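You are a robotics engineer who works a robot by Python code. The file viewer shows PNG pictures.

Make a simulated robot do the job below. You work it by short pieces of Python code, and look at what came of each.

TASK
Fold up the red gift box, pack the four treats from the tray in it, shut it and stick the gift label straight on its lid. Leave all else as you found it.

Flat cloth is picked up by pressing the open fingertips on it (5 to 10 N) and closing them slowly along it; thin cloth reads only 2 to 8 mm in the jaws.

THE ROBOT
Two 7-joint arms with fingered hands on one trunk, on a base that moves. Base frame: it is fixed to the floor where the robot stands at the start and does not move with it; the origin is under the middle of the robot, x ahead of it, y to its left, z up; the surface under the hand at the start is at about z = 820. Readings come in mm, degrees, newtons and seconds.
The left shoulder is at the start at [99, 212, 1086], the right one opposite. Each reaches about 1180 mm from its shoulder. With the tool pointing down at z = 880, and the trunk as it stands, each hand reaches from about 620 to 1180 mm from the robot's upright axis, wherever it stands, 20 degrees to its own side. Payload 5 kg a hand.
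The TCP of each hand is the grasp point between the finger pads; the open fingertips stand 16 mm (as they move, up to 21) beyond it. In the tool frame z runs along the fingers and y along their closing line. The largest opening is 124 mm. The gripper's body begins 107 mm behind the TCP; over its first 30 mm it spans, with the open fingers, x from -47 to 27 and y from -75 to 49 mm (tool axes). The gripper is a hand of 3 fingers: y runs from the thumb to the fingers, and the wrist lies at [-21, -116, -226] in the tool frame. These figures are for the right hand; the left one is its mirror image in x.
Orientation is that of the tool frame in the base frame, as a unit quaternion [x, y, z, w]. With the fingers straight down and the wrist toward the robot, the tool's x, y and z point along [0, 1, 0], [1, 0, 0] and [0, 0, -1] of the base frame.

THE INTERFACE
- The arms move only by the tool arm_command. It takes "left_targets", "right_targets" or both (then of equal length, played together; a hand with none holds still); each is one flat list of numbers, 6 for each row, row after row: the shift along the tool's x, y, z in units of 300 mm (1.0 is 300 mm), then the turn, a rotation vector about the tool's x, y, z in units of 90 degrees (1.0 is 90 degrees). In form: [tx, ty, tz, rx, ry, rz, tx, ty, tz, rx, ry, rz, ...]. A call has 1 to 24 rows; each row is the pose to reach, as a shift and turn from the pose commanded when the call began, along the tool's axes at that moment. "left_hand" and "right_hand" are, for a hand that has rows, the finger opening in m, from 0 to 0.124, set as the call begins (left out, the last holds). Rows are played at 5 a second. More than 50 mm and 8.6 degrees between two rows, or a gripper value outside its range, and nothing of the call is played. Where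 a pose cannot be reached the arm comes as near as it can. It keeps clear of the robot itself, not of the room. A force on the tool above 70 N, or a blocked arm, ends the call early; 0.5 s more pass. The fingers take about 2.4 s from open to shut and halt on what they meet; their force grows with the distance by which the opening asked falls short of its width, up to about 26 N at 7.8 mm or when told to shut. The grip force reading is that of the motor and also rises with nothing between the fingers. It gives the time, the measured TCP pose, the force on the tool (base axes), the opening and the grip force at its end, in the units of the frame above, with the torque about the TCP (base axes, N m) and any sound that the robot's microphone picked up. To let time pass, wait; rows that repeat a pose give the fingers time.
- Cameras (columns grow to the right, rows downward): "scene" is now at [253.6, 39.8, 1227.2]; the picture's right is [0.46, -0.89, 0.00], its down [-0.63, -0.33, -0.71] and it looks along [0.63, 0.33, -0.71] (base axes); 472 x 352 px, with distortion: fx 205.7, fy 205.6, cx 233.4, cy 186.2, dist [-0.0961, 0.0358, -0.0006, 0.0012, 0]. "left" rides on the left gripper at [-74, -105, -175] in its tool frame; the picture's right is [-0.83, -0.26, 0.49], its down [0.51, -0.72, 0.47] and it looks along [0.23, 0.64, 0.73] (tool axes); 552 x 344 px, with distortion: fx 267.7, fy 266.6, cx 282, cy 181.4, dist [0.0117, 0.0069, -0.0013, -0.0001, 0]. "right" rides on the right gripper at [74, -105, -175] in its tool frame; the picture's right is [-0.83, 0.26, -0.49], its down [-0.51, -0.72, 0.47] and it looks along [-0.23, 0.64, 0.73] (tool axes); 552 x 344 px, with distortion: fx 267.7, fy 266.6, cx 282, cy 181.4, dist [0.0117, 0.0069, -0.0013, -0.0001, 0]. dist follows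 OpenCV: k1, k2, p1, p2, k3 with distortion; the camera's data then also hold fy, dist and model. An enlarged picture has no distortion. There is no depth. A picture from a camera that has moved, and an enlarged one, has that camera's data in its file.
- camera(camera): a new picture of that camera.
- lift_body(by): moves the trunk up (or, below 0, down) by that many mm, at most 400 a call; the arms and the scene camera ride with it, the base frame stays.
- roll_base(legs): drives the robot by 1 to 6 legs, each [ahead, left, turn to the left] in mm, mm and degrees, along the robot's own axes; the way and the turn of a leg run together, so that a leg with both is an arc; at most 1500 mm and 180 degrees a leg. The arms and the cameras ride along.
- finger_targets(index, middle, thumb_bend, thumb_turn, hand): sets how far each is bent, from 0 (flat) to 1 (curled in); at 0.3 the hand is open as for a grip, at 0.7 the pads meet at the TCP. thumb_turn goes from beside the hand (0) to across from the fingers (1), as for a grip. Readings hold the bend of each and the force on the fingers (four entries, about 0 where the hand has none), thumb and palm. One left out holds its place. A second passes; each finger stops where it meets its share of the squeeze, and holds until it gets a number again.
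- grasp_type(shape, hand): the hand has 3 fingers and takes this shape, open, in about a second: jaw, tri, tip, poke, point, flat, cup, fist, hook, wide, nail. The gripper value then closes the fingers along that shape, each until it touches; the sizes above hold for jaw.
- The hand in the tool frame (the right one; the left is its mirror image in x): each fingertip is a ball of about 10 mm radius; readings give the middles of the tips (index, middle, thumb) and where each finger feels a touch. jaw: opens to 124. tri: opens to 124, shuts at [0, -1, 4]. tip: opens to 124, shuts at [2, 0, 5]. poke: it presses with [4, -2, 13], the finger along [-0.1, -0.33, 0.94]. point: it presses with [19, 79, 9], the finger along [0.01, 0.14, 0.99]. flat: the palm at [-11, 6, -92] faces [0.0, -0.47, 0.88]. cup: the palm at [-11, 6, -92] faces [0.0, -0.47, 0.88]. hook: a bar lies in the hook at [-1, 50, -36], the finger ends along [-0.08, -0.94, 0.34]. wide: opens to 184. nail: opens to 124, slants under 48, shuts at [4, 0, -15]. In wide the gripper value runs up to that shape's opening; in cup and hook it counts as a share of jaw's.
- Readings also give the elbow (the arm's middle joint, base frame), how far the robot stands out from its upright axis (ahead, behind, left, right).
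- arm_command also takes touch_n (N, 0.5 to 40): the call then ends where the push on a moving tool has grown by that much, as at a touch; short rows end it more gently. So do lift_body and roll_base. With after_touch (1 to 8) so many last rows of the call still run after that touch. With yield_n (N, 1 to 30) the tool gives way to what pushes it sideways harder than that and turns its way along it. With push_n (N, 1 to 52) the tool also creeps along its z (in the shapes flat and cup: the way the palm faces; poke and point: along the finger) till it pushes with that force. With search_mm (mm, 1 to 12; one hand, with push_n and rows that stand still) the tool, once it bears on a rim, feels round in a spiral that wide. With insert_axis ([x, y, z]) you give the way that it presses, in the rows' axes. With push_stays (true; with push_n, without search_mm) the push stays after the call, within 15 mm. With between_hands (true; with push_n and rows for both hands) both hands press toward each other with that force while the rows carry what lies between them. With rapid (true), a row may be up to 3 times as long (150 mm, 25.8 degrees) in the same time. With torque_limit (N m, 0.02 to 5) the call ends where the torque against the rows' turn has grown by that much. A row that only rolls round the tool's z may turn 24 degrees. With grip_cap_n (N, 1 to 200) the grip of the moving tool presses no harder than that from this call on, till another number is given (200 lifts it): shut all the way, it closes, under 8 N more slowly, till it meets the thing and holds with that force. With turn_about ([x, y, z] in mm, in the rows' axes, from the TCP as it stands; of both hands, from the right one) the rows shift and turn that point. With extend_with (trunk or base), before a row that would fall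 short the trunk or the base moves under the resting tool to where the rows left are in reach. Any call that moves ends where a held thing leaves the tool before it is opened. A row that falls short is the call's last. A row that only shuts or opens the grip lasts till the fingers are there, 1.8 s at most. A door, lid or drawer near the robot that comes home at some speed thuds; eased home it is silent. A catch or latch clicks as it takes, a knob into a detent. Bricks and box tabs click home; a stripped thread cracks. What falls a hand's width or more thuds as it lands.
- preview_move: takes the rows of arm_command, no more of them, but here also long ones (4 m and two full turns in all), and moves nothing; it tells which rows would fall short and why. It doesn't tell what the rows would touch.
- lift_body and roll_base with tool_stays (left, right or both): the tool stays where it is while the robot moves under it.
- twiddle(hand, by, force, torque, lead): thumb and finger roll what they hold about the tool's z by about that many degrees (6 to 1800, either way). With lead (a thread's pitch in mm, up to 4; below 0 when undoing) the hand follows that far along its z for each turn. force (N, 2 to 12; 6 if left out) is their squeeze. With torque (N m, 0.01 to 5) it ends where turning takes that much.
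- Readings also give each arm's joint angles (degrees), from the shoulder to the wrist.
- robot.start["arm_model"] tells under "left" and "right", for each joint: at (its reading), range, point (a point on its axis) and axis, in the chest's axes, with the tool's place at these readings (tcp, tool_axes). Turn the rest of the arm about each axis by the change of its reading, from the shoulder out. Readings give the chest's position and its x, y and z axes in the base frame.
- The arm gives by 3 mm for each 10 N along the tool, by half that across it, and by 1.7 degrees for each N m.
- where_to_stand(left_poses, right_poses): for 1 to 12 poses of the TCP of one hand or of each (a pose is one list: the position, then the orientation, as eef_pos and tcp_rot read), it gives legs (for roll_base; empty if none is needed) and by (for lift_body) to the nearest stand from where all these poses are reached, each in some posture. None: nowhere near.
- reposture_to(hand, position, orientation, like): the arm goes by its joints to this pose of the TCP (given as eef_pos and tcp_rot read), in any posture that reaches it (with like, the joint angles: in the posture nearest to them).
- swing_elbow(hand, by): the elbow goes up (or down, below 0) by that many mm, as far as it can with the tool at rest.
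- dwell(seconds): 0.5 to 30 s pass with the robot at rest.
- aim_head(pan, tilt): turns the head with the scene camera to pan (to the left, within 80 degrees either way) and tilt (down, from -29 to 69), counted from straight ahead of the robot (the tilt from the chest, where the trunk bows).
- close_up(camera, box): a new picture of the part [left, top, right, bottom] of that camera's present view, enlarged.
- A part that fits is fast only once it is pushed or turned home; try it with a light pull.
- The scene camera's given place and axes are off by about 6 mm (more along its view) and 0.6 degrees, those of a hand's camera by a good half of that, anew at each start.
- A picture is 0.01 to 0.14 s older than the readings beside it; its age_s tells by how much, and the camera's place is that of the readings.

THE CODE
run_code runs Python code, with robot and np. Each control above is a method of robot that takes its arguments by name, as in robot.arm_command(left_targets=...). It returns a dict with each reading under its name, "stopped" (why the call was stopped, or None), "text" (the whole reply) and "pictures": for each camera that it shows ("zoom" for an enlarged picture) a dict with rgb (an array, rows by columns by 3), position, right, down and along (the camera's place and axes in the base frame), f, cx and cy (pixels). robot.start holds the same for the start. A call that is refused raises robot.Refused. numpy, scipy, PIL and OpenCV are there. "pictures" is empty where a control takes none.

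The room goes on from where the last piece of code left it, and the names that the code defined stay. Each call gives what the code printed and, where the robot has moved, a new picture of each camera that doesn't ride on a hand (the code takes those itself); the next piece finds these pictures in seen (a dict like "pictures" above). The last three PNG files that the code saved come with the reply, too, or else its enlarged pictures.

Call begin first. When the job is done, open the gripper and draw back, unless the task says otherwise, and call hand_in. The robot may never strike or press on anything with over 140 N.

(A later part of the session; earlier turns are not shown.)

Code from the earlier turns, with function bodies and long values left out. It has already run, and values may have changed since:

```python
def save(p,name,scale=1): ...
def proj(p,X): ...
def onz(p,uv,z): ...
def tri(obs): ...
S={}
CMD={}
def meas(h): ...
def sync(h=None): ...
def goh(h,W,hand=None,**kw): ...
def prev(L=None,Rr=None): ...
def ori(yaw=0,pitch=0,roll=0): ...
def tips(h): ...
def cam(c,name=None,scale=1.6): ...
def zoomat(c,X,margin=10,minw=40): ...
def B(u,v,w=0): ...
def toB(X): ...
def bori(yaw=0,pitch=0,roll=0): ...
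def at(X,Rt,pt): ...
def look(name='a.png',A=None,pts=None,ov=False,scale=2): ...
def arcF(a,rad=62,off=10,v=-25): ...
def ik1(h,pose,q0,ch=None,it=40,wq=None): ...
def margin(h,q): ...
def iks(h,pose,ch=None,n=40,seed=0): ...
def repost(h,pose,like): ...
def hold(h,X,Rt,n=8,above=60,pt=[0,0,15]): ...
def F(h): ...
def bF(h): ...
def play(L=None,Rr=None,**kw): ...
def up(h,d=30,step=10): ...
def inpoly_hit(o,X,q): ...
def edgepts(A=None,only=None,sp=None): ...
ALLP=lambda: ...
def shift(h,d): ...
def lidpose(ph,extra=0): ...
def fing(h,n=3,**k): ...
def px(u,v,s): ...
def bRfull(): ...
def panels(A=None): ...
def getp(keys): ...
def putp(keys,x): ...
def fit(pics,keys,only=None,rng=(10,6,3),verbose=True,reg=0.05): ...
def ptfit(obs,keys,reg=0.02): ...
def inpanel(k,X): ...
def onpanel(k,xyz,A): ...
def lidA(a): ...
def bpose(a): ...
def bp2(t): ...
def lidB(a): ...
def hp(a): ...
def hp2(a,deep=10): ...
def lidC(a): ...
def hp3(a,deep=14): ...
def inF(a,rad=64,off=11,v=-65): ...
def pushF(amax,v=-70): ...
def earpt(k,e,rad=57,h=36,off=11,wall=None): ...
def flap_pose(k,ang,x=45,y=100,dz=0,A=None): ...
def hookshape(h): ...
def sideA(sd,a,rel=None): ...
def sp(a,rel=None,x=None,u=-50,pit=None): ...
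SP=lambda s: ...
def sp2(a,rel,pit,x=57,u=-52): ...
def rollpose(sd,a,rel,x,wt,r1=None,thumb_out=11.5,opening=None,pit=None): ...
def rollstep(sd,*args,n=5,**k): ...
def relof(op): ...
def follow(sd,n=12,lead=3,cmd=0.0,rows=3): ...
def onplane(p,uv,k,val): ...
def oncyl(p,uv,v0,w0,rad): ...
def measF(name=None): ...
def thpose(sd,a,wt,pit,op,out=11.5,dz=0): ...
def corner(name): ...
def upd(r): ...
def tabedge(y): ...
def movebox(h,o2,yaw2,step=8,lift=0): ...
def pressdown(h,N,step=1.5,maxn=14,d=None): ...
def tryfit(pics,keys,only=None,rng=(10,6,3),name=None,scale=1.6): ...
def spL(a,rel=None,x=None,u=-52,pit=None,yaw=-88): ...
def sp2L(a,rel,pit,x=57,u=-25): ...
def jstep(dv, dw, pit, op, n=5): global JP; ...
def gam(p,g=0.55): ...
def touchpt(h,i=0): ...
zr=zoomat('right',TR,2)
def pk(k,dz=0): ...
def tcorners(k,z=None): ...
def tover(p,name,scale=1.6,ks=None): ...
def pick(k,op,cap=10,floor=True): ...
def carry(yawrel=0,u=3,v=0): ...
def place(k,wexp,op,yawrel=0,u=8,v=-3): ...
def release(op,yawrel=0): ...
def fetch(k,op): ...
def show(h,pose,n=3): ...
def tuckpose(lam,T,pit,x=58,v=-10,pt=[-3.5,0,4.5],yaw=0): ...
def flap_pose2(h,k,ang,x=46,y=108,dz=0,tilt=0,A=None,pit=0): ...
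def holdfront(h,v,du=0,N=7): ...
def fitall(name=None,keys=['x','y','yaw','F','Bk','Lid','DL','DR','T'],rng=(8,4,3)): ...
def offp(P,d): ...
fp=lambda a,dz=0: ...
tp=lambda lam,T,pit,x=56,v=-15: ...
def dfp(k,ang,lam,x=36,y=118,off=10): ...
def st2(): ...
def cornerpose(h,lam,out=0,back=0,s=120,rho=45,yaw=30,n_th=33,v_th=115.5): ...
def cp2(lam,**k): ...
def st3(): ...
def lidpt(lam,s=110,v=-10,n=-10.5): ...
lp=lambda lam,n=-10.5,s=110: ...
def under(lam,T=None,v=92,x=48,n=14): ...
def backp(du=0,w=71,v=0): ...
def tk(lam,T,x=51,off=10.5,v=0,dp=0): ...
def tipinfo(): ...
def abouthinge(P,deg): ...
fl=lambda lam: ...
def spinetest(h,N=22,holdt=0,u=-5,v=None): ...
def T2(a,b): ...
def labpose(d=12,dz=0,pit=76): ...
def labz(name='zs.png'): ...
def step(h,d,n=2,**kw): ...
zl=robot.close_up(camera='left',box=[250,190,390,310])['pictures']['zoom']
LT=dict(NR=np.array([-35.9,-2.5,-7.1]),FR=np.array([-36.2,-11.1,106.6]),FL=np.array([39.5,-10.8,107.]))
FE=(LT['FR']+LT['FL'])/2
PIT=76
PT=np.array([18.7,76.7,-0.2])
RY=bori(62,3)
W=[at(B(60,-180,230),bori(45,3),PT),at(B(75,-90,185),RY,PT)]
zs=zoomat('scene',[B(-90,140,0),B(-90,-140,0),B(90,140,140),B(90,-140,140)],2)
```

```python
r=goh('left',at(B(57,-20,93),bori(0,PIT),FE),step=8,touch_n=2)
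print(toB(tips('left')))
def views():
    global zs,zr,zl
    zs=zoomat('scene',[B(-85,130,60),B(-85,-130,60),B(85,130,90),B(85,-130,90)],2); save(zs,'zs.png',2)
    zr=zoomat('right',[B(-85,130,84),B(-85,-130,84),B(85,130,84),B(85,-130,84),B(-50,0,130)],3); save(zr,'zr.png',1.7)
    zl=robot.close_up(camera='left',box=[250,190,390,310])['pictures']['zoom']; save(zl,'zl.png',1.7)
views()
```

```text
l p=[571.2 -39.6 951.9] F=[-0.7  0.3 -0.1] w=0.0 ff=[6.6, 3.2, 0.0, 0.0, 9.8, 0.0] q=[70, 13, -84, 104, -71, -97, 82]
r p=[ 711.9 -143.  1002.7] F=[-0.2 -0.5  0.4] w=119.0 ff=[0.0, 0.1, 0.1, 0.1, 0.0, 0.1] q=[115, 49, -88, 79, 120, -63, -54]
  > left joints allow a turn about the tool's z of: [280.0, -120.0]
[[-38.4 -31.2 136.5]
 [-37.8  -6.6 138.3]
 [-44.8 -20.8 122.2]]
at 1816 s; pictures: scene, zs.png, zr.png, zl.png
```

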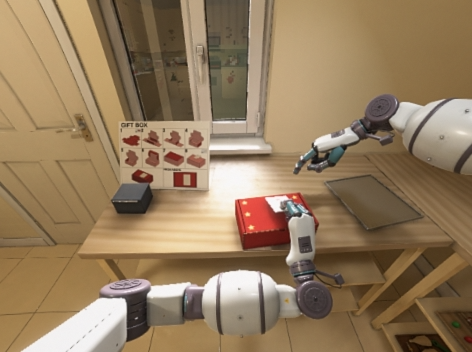

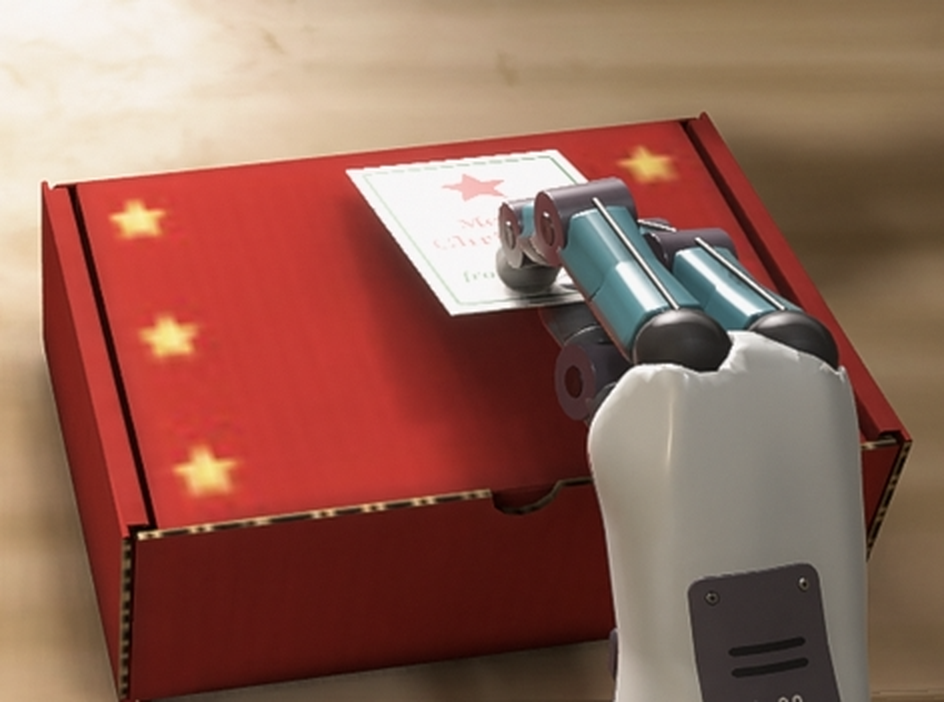

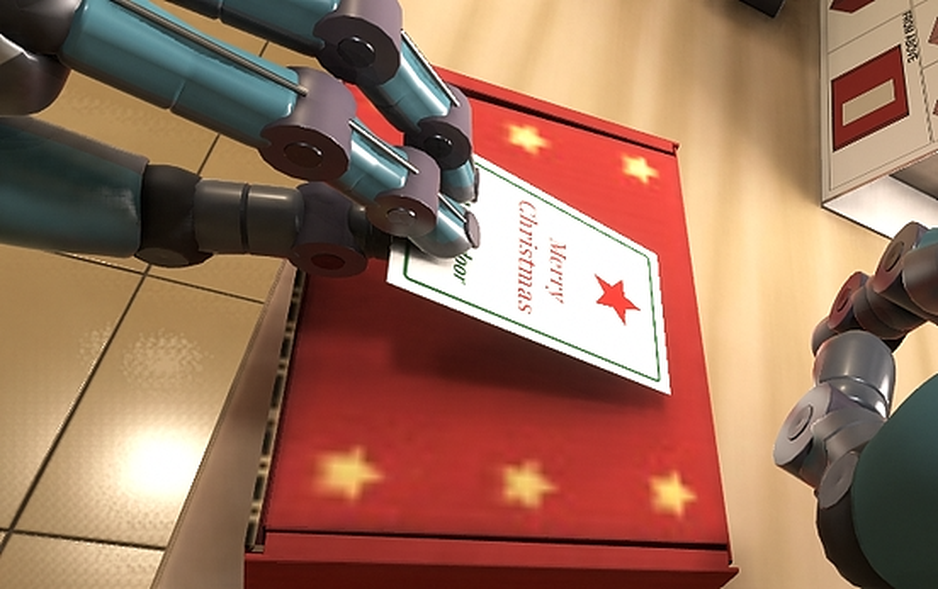

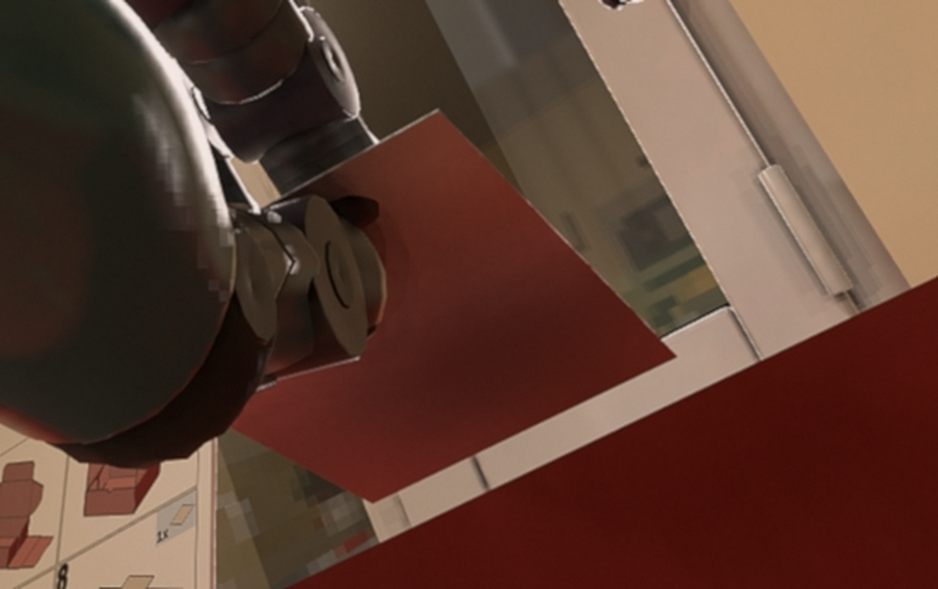

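```python
def TR(a,b):
    X,res=tri([(zs,px(*a,2)),(zr,px(*b,1.7))]); return toB(X).round(1),res.round(1)
for n,a,b in [('FL',(346,170),(657,255)),('FR',(557,150),(671,394)),('starBL',(137,219),(639,168)),('starML',(170,337),(526,138)),('starBR',(646,164),(672,495)),('lidBL',(76,184),(676,155)),('lidBR',(680,121),(727,543))]:
    print(n,*TR(a,b))
p,Rt=meas('left')
print('model',{k:toB(p+Rt.apply(v)).round(1) for k,v in LT.items()})
w=822+82.5
print('scene on lid',toB(onz(zs,[px(*a,2) for a in [(76,184),(680,121),(158,531),(137,219),(170,337),(205,471),(646,164),(522,490)]],w)).round(1))
print('right on lid',toB(onz(zr,[px(*a,1.7) for a in [(676,155),(727,543),(265,530),(639,168),(526,138),(672,495),(526,484),(347,474)]],w)).round(1))
# label pose from each camera alone
from scipy.optimize import least_squares
for nm,pc,obs in [('scene',zs,{'FL':px(346,170,2),'FR':px(557,150,2),'NL':px(451,315,2)}),('right',zr,{'FL':px(657,255,1.7),'FR':px(671,394,1.7),'NR':px(386,281,1.7)})]:
    X={k:p+Rt.apply(LT[k]) for k in obs}
    print(nm,{k:toB(onz(pc,[obs[k]],X[k][2])[0]).round(1) for k in obs})
```

```text
FL [59.2 19.2 95.5] [1.8 1.8]
FR [ 57.5 -56.8  96.3] [1.8 1.8]
starBL [62.2 92.5 79.9] [2. 2.]
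starML [ 5.9 92.5 78.4] [2.1 2.1]
starBR [ 60.8 -94.3  81.1] [1.1 1.1]
lidBL [ 84.1 110.6  80.1] [2.5 2.5]
lidBR [  81.  -115.1   82.5] [1.6 1.6]
model {'NR': array([-52.7, -56.9, 129.2]), 'FR': array([ 55.5, -57.8,  93.4]), 'FL': array([56.3, 17.9, 93.5]), 'NL': array([-51.9,  18.8, 129.3])}
scene on lid [[  77.8  110.8   82.5]
 [  78.9 -115.1   82.5]
 [ -78.2  112.7   82.5]
 [  56.6   92.9   82.5]
 [  -0.7   93.    82.5]
 [ -57.8   94.    82.5]
 [  57.9  -93.6   82.5]
 [ -79.4    0.6   82.5]]
right on lid [[  85.5  110.3   82.5]
 [  82.7 -114.1   82.5]
 [ -71.1 -114.8   82.5]
 [  63.    91.6   82.5]
 [   6.7   89.9   82.5]
 [  61.3  -94.3   82.5]
 [   4.9  -93.7   82.5]
 [ -51.5  -94.4   82.5]]
scene {'FL': array([58.8, 18.3, 93.5]), 'FR': array([ 58.1, -58.5,  93.4]), 'NL': array([-48.6,  19.2, 129.3])}
right {'FL': array([61.9, 22.8, 93.5]), 'FR': array([ 60.7, -53.4,  93.4]), 'NR': array([-48.8, -50.3, 129.2])}
at 1816 s; pictures: none, as the robot has not moved
```

```python
LQ=bori(0.6,PIT)
r=goh('left',at(B(59.5,-22,84),LQ,FE),step=3,touch_n=2)
print(toB(tips('left')))
views()
```

```text
l p=[574.3 -41.3 942.8] F=[ 0.2  0.1 -0.2] w=0.0 ff=[6.5, 3.3, 0.1, 0.1, 9.8, 0.0] q=[69, 12, -84, 102, -71, -97, 83]
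r p=[ 711.9 -143.  1002.7] F=[-0.5  0.2  1.1] w=119.0 ff=[0.0, 0.1, 0.0, 0.0, 0.0, 0.1] q=[115, 49, -88, 79, 120, -63, -54]
  > left joints allow a turn about the tool's z of: [270.0, -120.0]
[[-35.9 -33.7 127.4]
 [-35.6  -9.1 129.1]
 [-42.4 -23.4 113.1]]
at 1818 s; pictures: scene, zs.png, zr.png, zl.png
```

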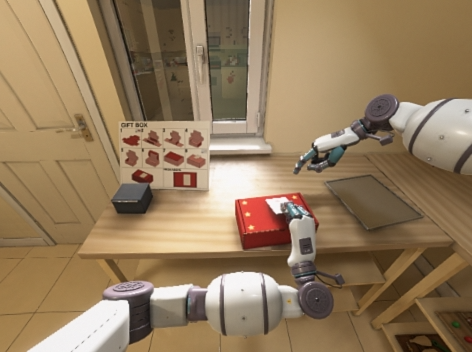

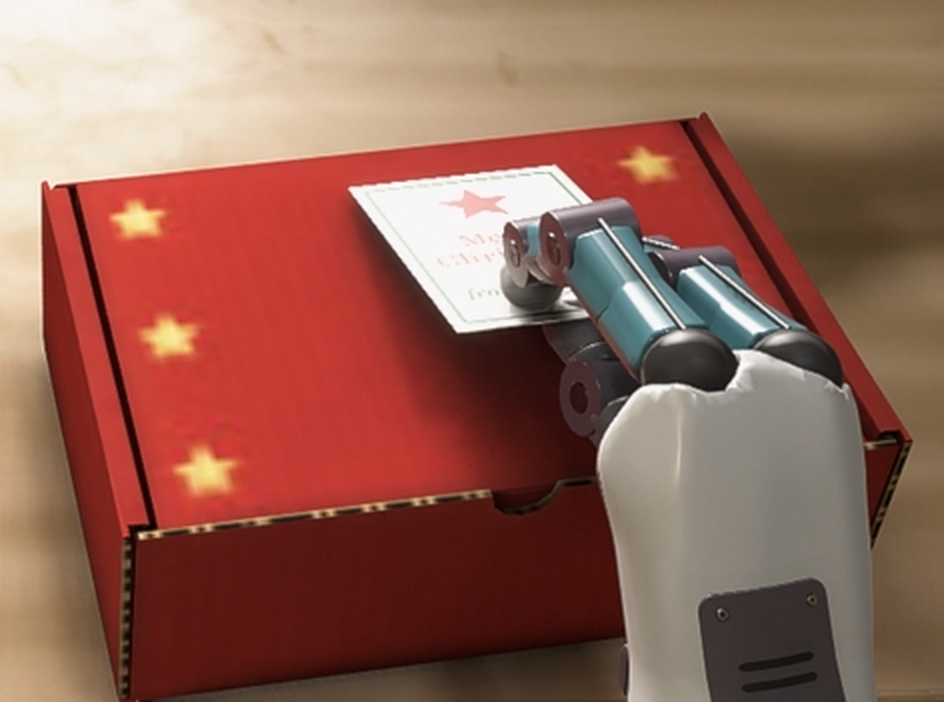

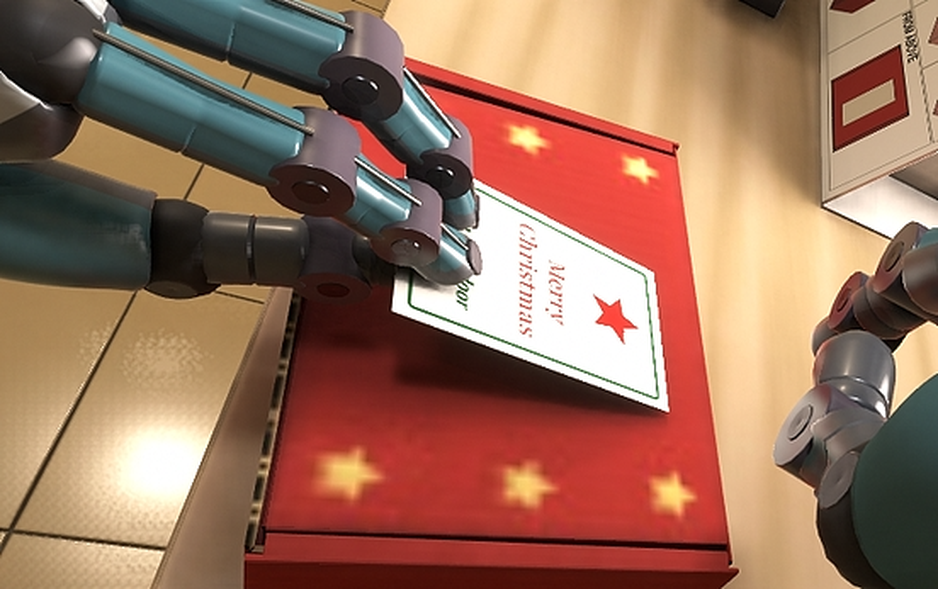

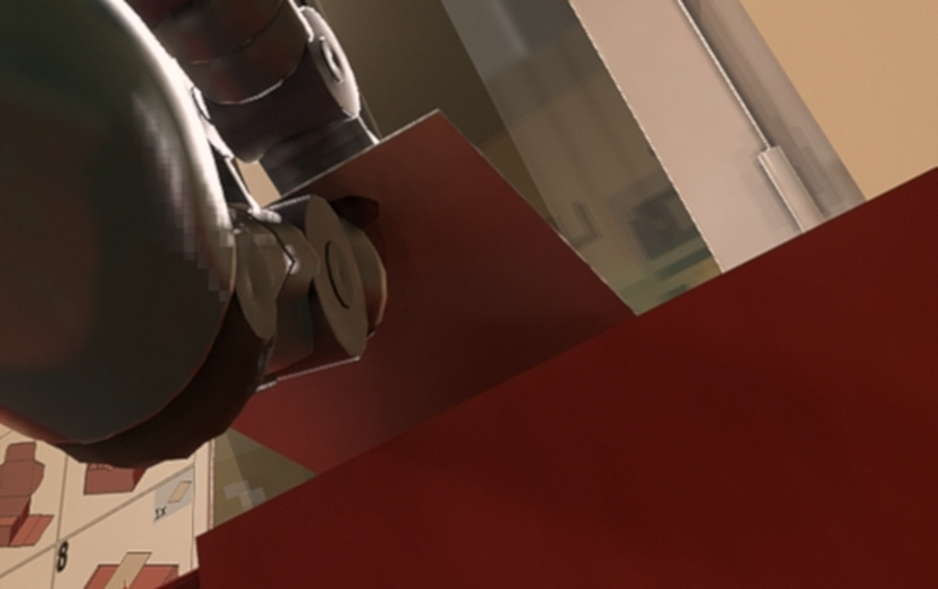

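```python
for n,a,b in [('FL',(348,187),(654,272)),('FR',(555,166),(669,412)),('starBL',(137,219),(639,168)),('starBR',(646,164),(672,495))]:
    print(n,*TR(a,b))
p,Rt=meas('left')
print('model',{k:toB(p+Rt.apply(v)).round(1) for k,v in LT.items()})
zz=zoomat('right',[B(20,30,84),B(20,-70,84),B(85,30,84),B(85,-70,84)],3); save(zz,'zz.png',1.7)
```

```text
FL [60.9 17.1 86. ] [2.1 2.1]
FR [ 60.5 -58.9  86. ] [1.9 1.9]
starBL [62.1 92.4 80. ] [2. 2.]
starBR [ 60.7 -94.4  81.2] [1.1 1.1]
model {'NR': array([-49.8, -59.7, 120.2]), 'FR': array([ 58.4, -59. ,  84.3]), 'FL': array([58.1, 16.7, 84.3]), 'NL': array([-50.1,  16. , 120.1])}
at 1818 s; pictures: zz.png
```

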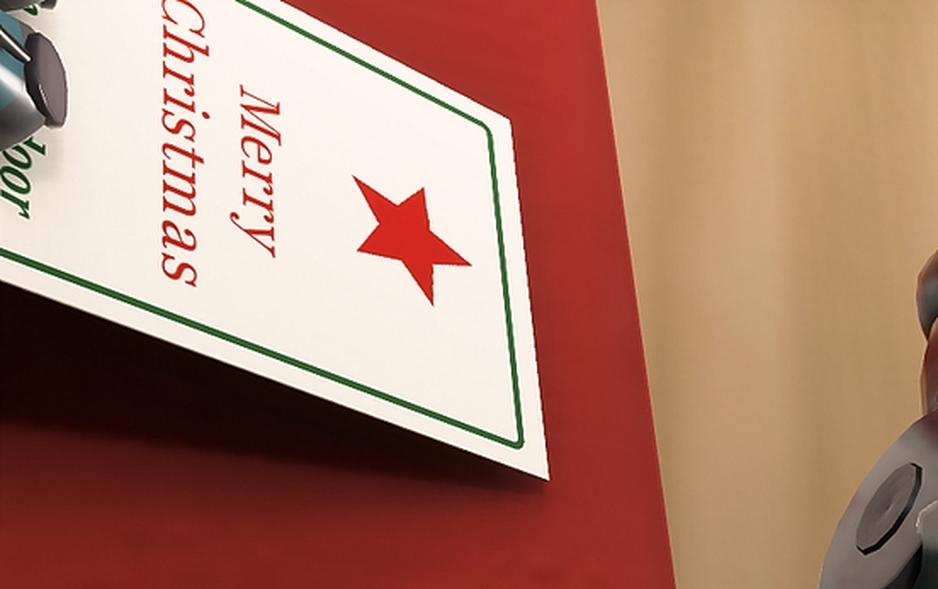

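```python
for i in range(3):
    r=step('left',np.array([0,0,-2.2])+(B(0.25,0,0)-B(0,0,0)),n=2)
    print(toB(meas('left')[0]),F('left'),S['left_finger forces'],[l for l in r['text'].split('\n') if 'heard' in l])
RY=bori(62,-4)
W=[at(B(62,-40,150),RY,PT),at(B(55,-22,106),RY,PT)]
prev(Rr=W)
r=goh('right',W[0],step=15)
r=goh('right',W[1],step=8,touch_n=2)
print(toB(tips('right')))
zs=zoomat('scene',[B(-85,130,60),B(-85,-130,60),B(85,130,90),B(85,-130,90)],2); save(zs,'zs.png',2)
zr=zoomat('right',[B(-85,60,84),B(-85,-100,84),B(85,60,84),B(85,-100,84),B(-50,0,130)],3); save(zr,'zr.png',1.7)
```

```text
[-41.2 -24.8 118.6] [ 0.3  0.  -0.6] [6.5, 3.3, 0.1, 0.0, 9.8, 0.0] []
[-43.  -23.9 116.2] [0.5 0.  0.7] [6.5, 3.3, 0.0, 0.0, 9.7, 0.0] []
[-42.6 -25.2 114.2] [-0.3 -0.7  0.7] [6.7, 3.3, 0.1, 0.0, 9.8, 0.0] []
every row is in reach
l p=[574.5 -41.6 936.8] F=[-0.1 -0.4  1. ] w=0.0 ff=[6.7, 3.3, 0.0, 0.0, 9.8, 0.0] q=[68, 12, -84, 100, -72, -97, 84]
r p=[ 683.8 -101.   977. ] F=[-0.3 -0.1 -0.7] w=119.0 ff=[0.0, 0.0, 0.0, 0.0, 0.1, 0.0] q=[117, 47, -94, 85, 113, -61, -44]
  > right joints allow a turn about the tool's z of: [200.0, -130.0]
l p=[576.  -42.3 936.9] F=[ 0.4 -0.2  0.2] w=0.0 ff=[6.7, 3.2, 0.0, 0.1, 9.8, 0.1] q=[68, 12, -84, 101, -72, -97, 84]
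r p=[672.7 -86.3 934.3] F=[-0.5  0.  -0.2] w=119.0 ff=[0.1, 0.0, 0.0, 0.0, 0.1, 0.0] q=[115, 46, -96, 87, 111, -57, -43]
  > right joints allow a turn about the tool's z of: [200.0, -140.0]
[[  55.8  -21.4  107.4]
 [  45.8 -107.6  180.9]
 [  34.   -52.4  142.6]]
at 1823 s; pictures: scene, zs.png, zr.png
```

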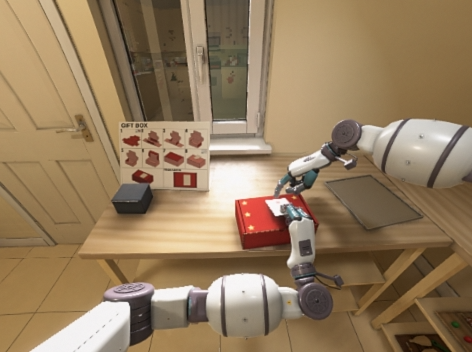

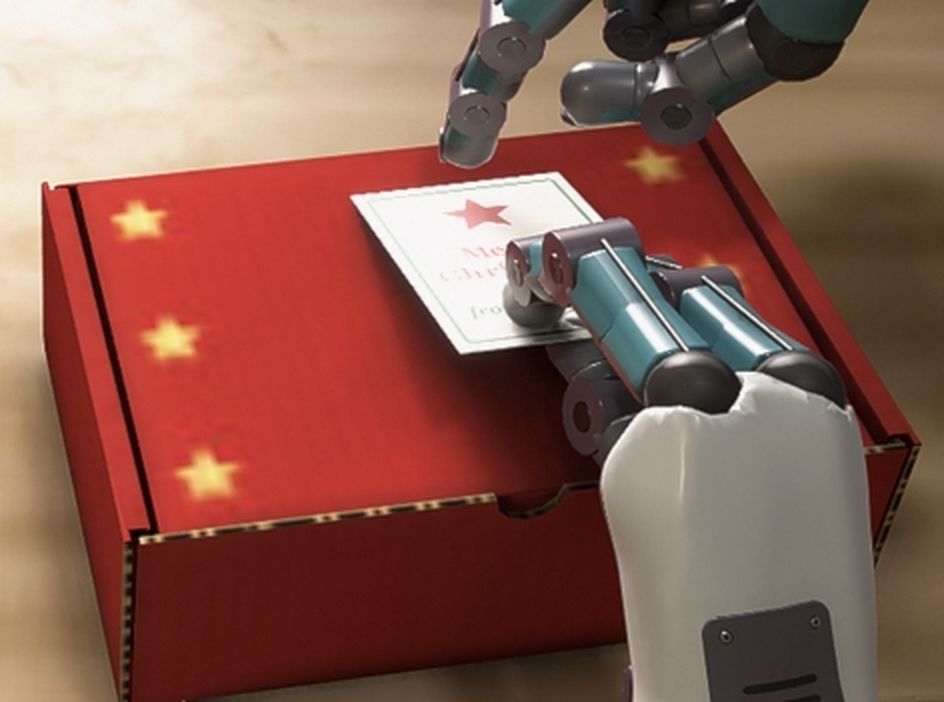

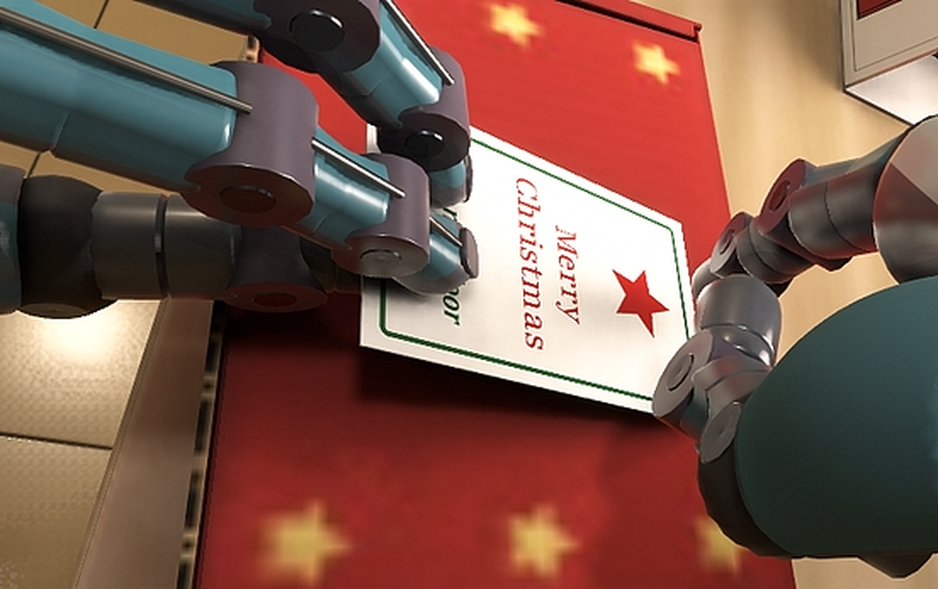

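```python
w=822+82.5
print('scene on lid',toB(onz(zs,[px(*a,2) for a in [(76,185),(138,220),(171,340),(207,475),(651,166),(350,195),(559,173)]],w)).round(1))
t=tips('right')[0]
print('tip proj scene',(proj(zs,[t,t-[0,0,15]])+.5)*2-.5,'right',(proj(zr,[t,t-[0,0,15]])+.5)*1.7-.5)
print('tip seen',toB(onz(zs,[px(468,139,2)],t[2])).round(1))
print('right on lid',toB(onz(zr,[px(*a,1.7) for a in [(655,64),(514,24),(537,541),(309,542),(681,222),(696,340)]],822+80.5)).round(1))
```

```text
scene on lid [[ 77.8 111.2  82.5]
 [ 56.8  93.   82.5]
 [ -0.9  93.4  82.5]
 [-57.8  94.   82.5]
 [ 57.2 -92.8  82.5]
 [ 58.3  17.2  82.5]
 [ 58.5 -59.1  82.5]]
tip proj scene [[467.8 134.7]
 [462.3 167.5]] right [[719.2 286.3]
 [695.6 309.2]]
tip seen [[ 53.6 -20.7 107.4]]
right on lid [[ 62.   94.4  80.5]
 [  5.5  93.7  80.5]
 [  3.1 -92.1  80.5]
 [-52.4 -91.7  80.5]
 [ 63.   21.1  80.5]
 [ 61.9 -25.8  80.5]]
at 1823 s; pictures: none, as the robot has not moved
```

```python
r=goh('right',at(B(56.5,-21,97),RY,PT),step=3,touch_n=2)
print(toB(tips('right'))[0])
r=play(Rr=[CMD['right']]*8,push_n=3,push_stays=True)
print(toB(tips('right'))[0],S.get('right_touch'),toB(touchpt('right')) if False else '')
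zs=zoomat('scene',[B(-85,130,60),B(-85,-130,60),B(85,130,90),B(85,-130,90)],2); save(zs,'zs.png',2)
zr=zoomat('right',[B(-85,60,84),B(-85,-100,84),B(85,60,84),B(85,-100,84),B(-50,0,130)],3); save(zr,'zr.png',1.7)
```

```text
l p=[575.9 -42.4 936.6] F=[-0.5 -0.6  0.4] w=0.0 ff=[6.8, 3.2, 0.0, 0.1, 9.8, 0.0] q=[68, 12, -84, 101, -72, -97, 84]
r p=[673.3 -85.1 923. ] F=[0.4 0.2 0.4] w=119.0 ff=[0.0, 0.0, 0.0, 0.0, 0.1, 0.0] q=[114, 46, -95, 86, 111, -56, -43]
  > right joints allow a turn about the tool's z of: [200.0, -140.0]
[ 56.8 -20.4  96.1]
l p=[575.8 -42.3 936.7] F=[-0.3  0.5  0.3] w=0.0 ff=[6.6, 3.1, 0.0, 0.0, 9.8, 0.1] q=[68, 12, -84, 101, -72, -97, 84]
r p=[672.8 -85.3 918.2] F=[ 0.  -1.1  1.6] w=0.1 ff=[1.7, 0.1, 0.0, 0.1, 0.0, 0.1] q=[114, 46, -95, 86, 111, -56, -43]
  > right joints allow a turn about the tool's z of: [200.0, -140.0]
[ 57.6 -17.1  91.7] [[20.7, 79.4, 6.9], None, None]
at 1826 s; pictures: scene, zs.png, zr.png
```

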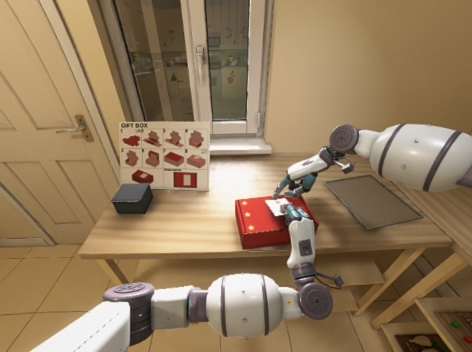

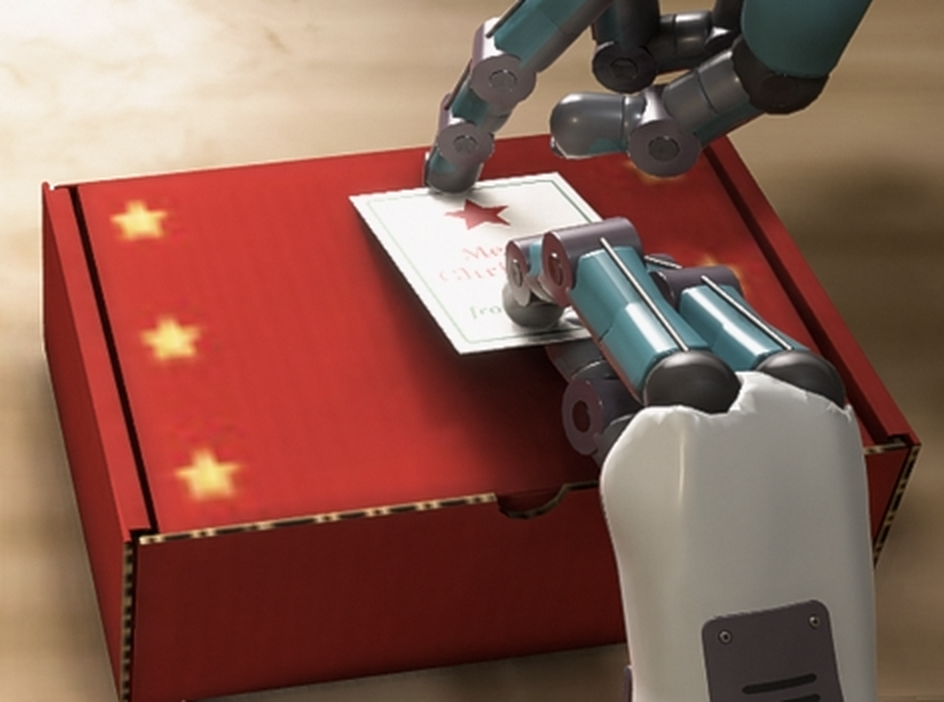

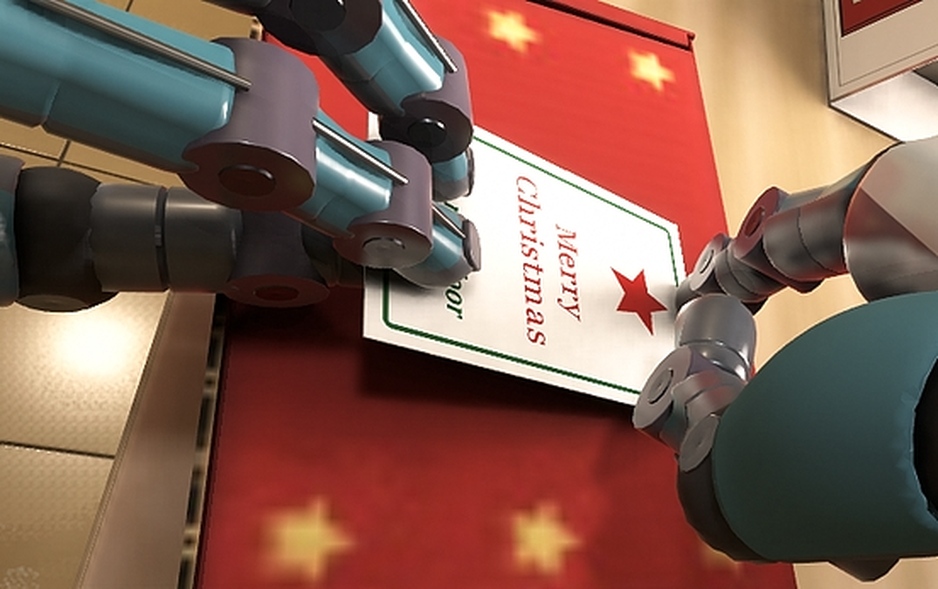

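```python
r=upd(robot.dwell(seconds=1.5)); print(r['text'])
sync('left')
r=play(L=[CMD['left']]*8,lh=0.012)
print(toB(tips('left')),toB(tips('right'))[0])
zs=zoomat('scene',[B(-85,130,60),B(-85,-130,60),B(85,130,90),B(85,-130,90)],2); save(zs,'zs.png',2)
zr=zoomat('right',[B(-85,60,84),B(-85,-100,84),B(85,60,84),B(85,-100,84),B(-50,0,130)],3); save(zr,'zr.png',1.7)
zl=robot.close_up(camera='left',box=[250,190,390,310])['pictures']['zoom']; save(zl,'zl.png',1.7)
```

```text
time: 1827.8
left_eef_pos: [575.5, -42.3, 936.9]
left_tcp_rot: [0.455, 0.643, 0.502, 0.357]
left_ft_force: [0.2, -1.0, 0.4]
left_mean force: [-0.28, -0.41, 0.17]
left_wrist_torque: [0.0, 0.02, -0.01]
left_gripper_width: 0.0
left_gripper_force: 12.0
left_shape: jaw
left_bend: [0.7, 0.7, 0.71, 1.0]
left_finger forces: [6.7, 3.2, 0.0, 0.1, 9.9, 0.0]
left_fingertips: [[-10.1, 8.0, 4.9], [14.5, 9.9, 5.0], [-1.4, -7.2, 1.9]]
left_touch: [[-8.9, 1.2, 3.9], [15.2, 1.4, 4.0], [-0.9, 1.1, 2.9]]
left_joint angles: [68.4, 11.9, -84.0, 100.6, -71.6, -97.1, 83.9]
left_elbow: [230.6, 327.0, 880.3]
right_eef_pos: [673.3, -84.0, 918.7]
right_tcp_rot: [0.085, 0.996, -0.031, -0.005]
right_ft_force: [1.6, 2.0, 3.9]
right_mean force: [0.69, 1.06, 2.94]
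right_still pressing with: 3
right_wrist_torque: [0.37, 0.05, -0.12]
right_gripper_width: 119.3
right_gripper_force: 0.0
right_shape: point
right_bend: [0.28, 1.0, 1.0, 0.87]
right_finger forces: [4.1, 0.0, 0.0, 0.1, 0.0, 0.1]
right_fingertips: [[19.0, 78.0, 0.3], [-13.2, -8.8, -68.1], [23.3, 36.8, -32.8]]
right_touch: [[23.7, 83.3, 6.6], -, -]
right_joint angles: [113.7, 46.1, -95.1, 86.0, 110.7, -56.0, -43.3]
right_elbow: [349.0, -474.3, 1210.4]
trunk travel left (down, up): [-431.0, 133.0]
robot x, y, heading: [-125.8, 17.5, 5.0]
stands out: [850.0, 260.0, 340.0, 615.0]
chest position: [-75.4, 23.7, 1247.7]
chest axes: [[0.8854, 0.0784, -0.4582], [-0.0883, 0.9961, -0.0002], [0.4564, 0.0406, 0.8888]]
head pan, tilt: [4.9, 38.1]
l p=[575.6 -41.8 936.6] F=[0.  0.3 3.8] w=10.5 ff=[0.1, 0.0, 0.1, 0.1, 3.3, 0.0] q=[68, 12, -84, 101, -71, -97, 84]
r p=[672.2 -83.9 919.6] F=[ 1.1 -0.3  3.1] w=0.0 ff=[3.1, 0.0, 0.1, 0.0, 0.0, 0.0] q=[114, 46, -95, 86, 111, -56, -43]
  > left joints allow a turn about the tool's z of: [270.0, -120.0]
[[-32.5 -33.5 128.7]
 [-32.7  -9.1 128.3]
 [-42.2 -24.8 101.2]] [ 56.7 -18.6  92. ]
at 1831 s; pictures: scene, zs.png, zr.png, zl.png
```

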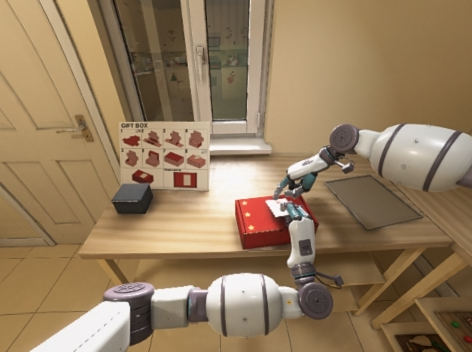

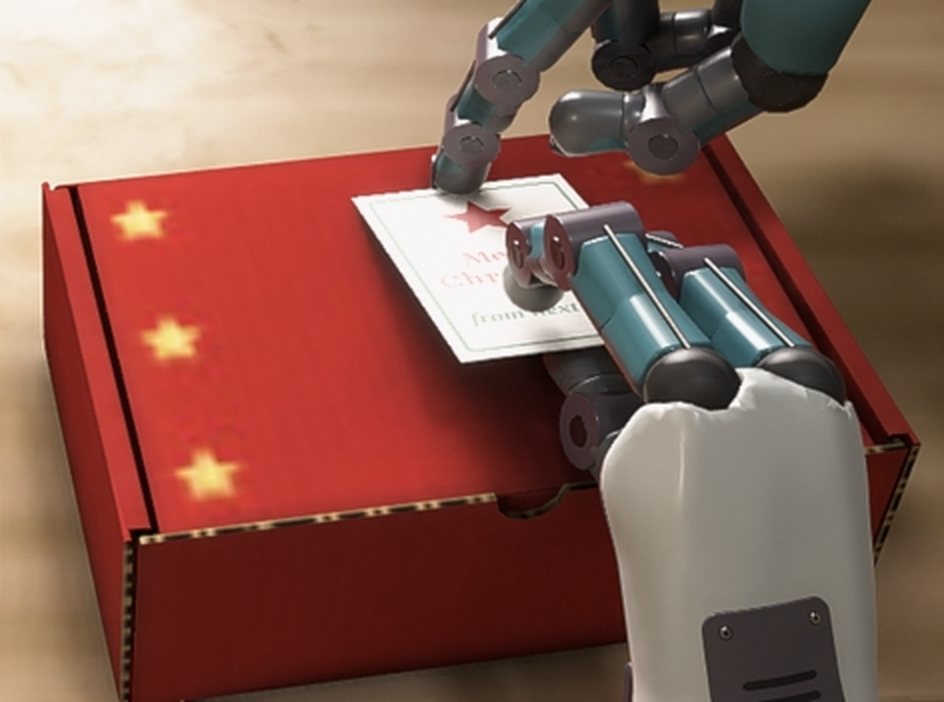

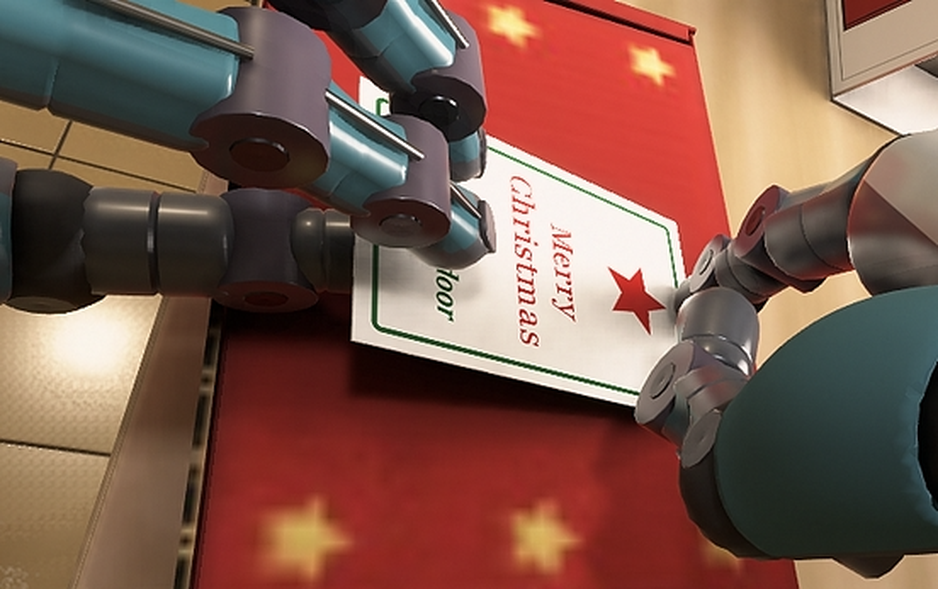

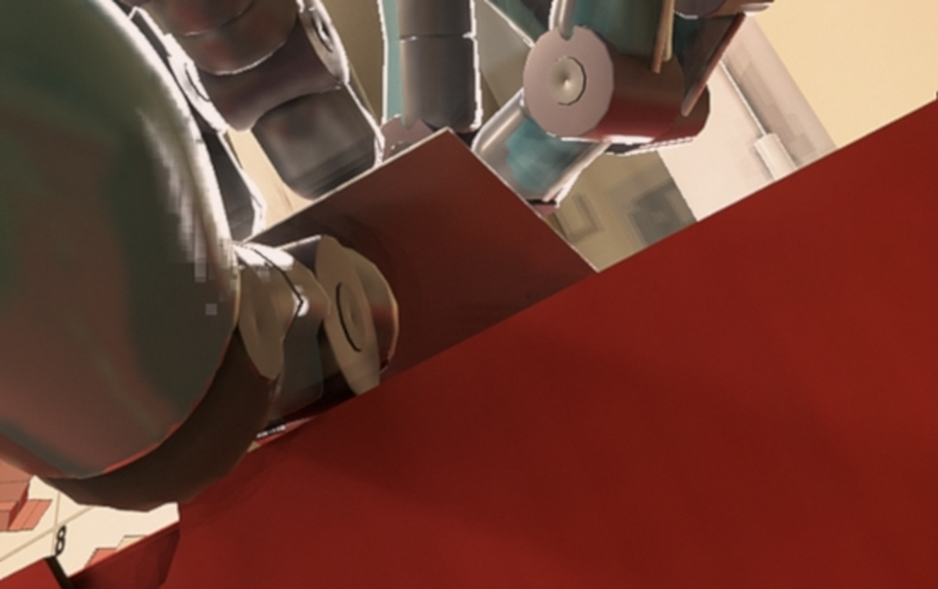

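```python
U=B(1,0,0)-B(0,0,0); V=B(0,1,0)-B(0,0,0)
def st(r): print(toB(tips('left'))[2],F('left'),S['left_finger forces'],'| R',F('right'),toB(tips('right'))[0],[l for l in r['text'].split('\n') if 'heard' in l or 'still press' in l])
for i in range(3):
    r=step('left',[0,0,1.7],n=2); st(r)
    if S['left_finger forces'][4]<0.6: break
for i in range(3):
    r=step('left',-U*3,n=2); st(r)
    if np.linalg.norm(F('left'))>2.5: break
zs=zoomat('scene',[B(-85,130,60),B(-85,-130,60),B(85,130,90),B(85,-130,90)],2); save(zs,'zs.png',2)
zr=zoomat('right',[B(-85,60,84),B(-85,-100,84),B(85,60,84),B(85,-100,84),B(-50,0,130)],3); save(zr,'zr.png',1.7)
```

```text
[-43.2 -25.9 100.9] [0.7 0.  1.6] [0.0, 0.1, 0.0, 0.0, 2.6, 0.1] | R [ 0.8 -0.5  4.9] [ 56.6 -17.8  92.3] ['right_still pressing with: 3']
[-41.7 -26.7 102.7] [-0.9  0.1  0.9] [0.1, 0.0, 0.0, 0.0, 0.1, 0.0] | R [ 0.7 -0.5  3. ] [ 56.4 -18.1  92.4] ['right_still pressing with: 3']
[-44.8 -24.2 104.1] [-0.4 -0.7 -0.3] [0.0, 0.0, 0.0, 0.0, 0.1, 0.0] | R [ 1.3 -0.6  1.9] [ 55.7 -17.4  93.4] ['right_still pressing with: 3']
[-49.1 -24.3 102.7] [0.2 0.5 0.2] [0.1, 0.0, 0.0, 0.0, 0.0, 0.0] | R [-0.3 -0.8  2.7] [ 55.5 -16.2  92.8] ['right_still pressing with: 3']
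[-51.3 -24.2 103.3] [ 0.3 -1.1  0.1] [0.0, 0.0, 0.1, 0.0, 0.1, 0.0] | R [ 0.8 -0.6  2.7] [ 55.6 -16.4  93.1] ['right_still pressing with: 3']
at 1835 s; pictures: scene, zs.png, zr.png
```

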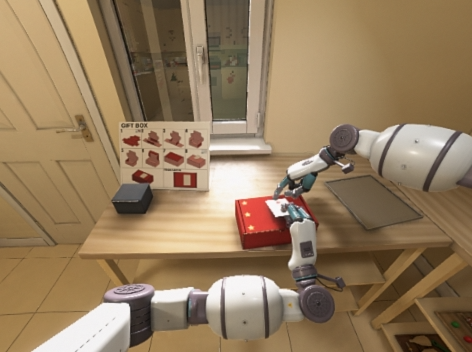

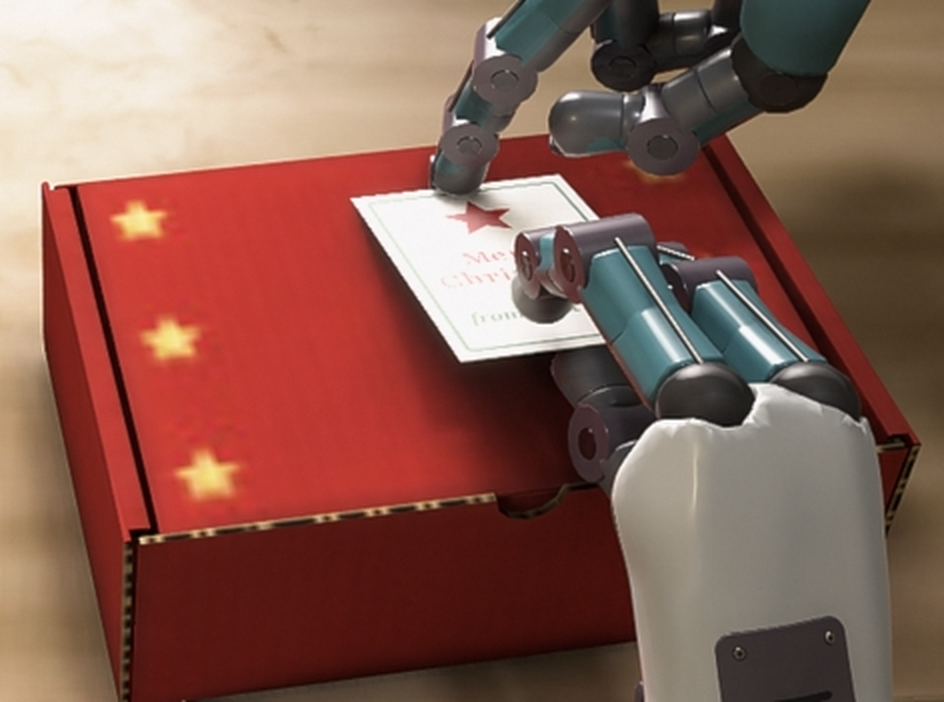

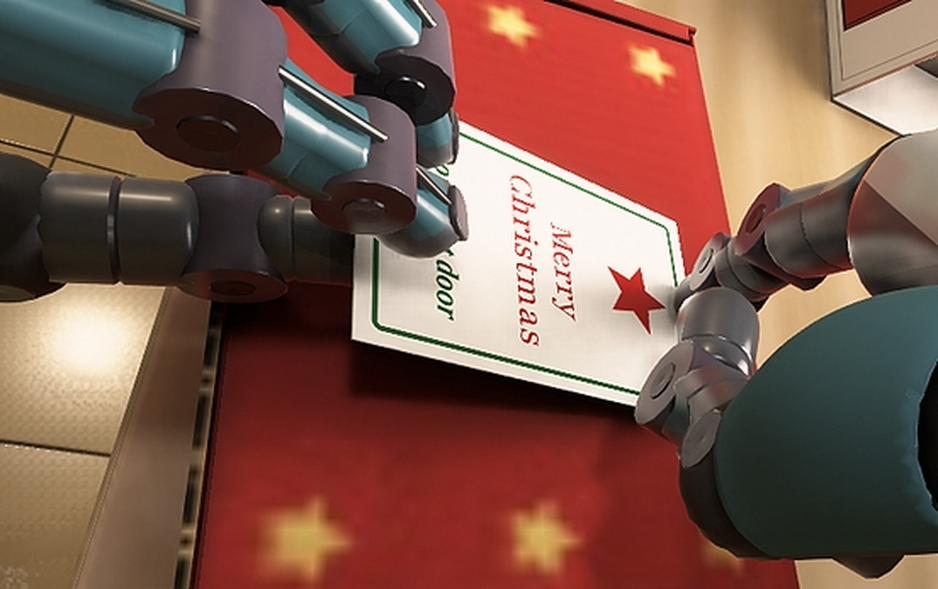

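```python
for i in range(9):
    r=step('left',-U*2.5+[0,0,-0.8 if i>=2 else 0],n=2); st(r)
    if np.linalg.norm(F('left'))>2.5: break
zs=zoomat('scene',[B(-85,130,60),B(-85,-130,60),B(85,130,90),B(85,-130,90)],2); save(zs,'zs.png',2)
zr=zoomat('right',[B(-85,60,84),B(-85,-100,84),B(85,60,84),B(85,-100,84),B(-50,0,130)],3); save(zr,'zr.png',1.7)
```

```text
[-53.4 -22.2 103.4] [-0.5  0.5 -0.3] [0.0, 0.1, 0.0, 0.1, 0.1, 0.1] | R [ 0.3 -1.   1.9] [ 56.5 -17.7  92.2] ['right_still pressing with: 3']
[-54.5 -24.7 101.4] [ 0.2 -0.1  0.2] [0.0, 0.0, 0.1, 0.0, 0.1, 0.0] | R [ 0.1 -0.5  2.9] [ 56.5 -17.6  92. ] ['right_still pressing with: 3']
[-57.7 -25.8 101.7] [-0.8 -0.2 -0.6] [0.0, 0.0, 0.0, 0.0, 0.1, 0.1] | R [ 0.9 -0.1  2.2] [ 56.3 -17.6  92. ] ['right_still pressing with: 3']
[-60.4 -23.  100.3] [-0.2 -0.1  0.3] [0.1, 0.1, 0.1, 0.1, 0.1, 0.1] | R [ 0.5 -0.8  2.5] [ 56.2 -17.5  91.9] ['right_still pressing with: 3']
[-62.7 -24.1 101.1] [ 0.4  0.5 -0.5] [0.0, 0.1, 0.0, 0.0, 0.0, 0.0] | R [0.  0.1 2.7] [ 56.1 -17.6  91.9] ['right_still pressing with: 3']
[-65.3 -24.  101.2] [0.6 0.  0.6] [0.0, 0.0, 0.1, 0.1, 0.0, 0.1] | R [-0.1  0.1  2.5] [ 57.2 -17.5  92.5] ['right_still pressing with: 3']
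[-68.  -23.5  97.9] [-0.4 -0.2  0.5] [0.0, 0.1, 0.1, 0.0, 0.0, 0.0] | R [-0.2  0.4  1.9] [ 54.9 -18.   91.3] ['right_still pressing with: 3']
[-70.9 -24.9  96.2] [0.9 0.5 0. ] [0.0, 0.0, 0.0, 0.0, 0.1, 0.0] | R [0.1 0.6 1.9] [ 55.3 -18.3  91.3] ['right_still pressing with: 3']
[-73.1 -24.3  95.8] [-0.4  0.4  0.3] [0.0, 0.0, 0.0, 0.0, 0.0, 0.1] | R [-0.1 -0.7  3. ] [ 55.  -18.2  91.4] ['right_still pressing with: 3']
at 1841 s; pictures: scene, zs.png, zr.png
```

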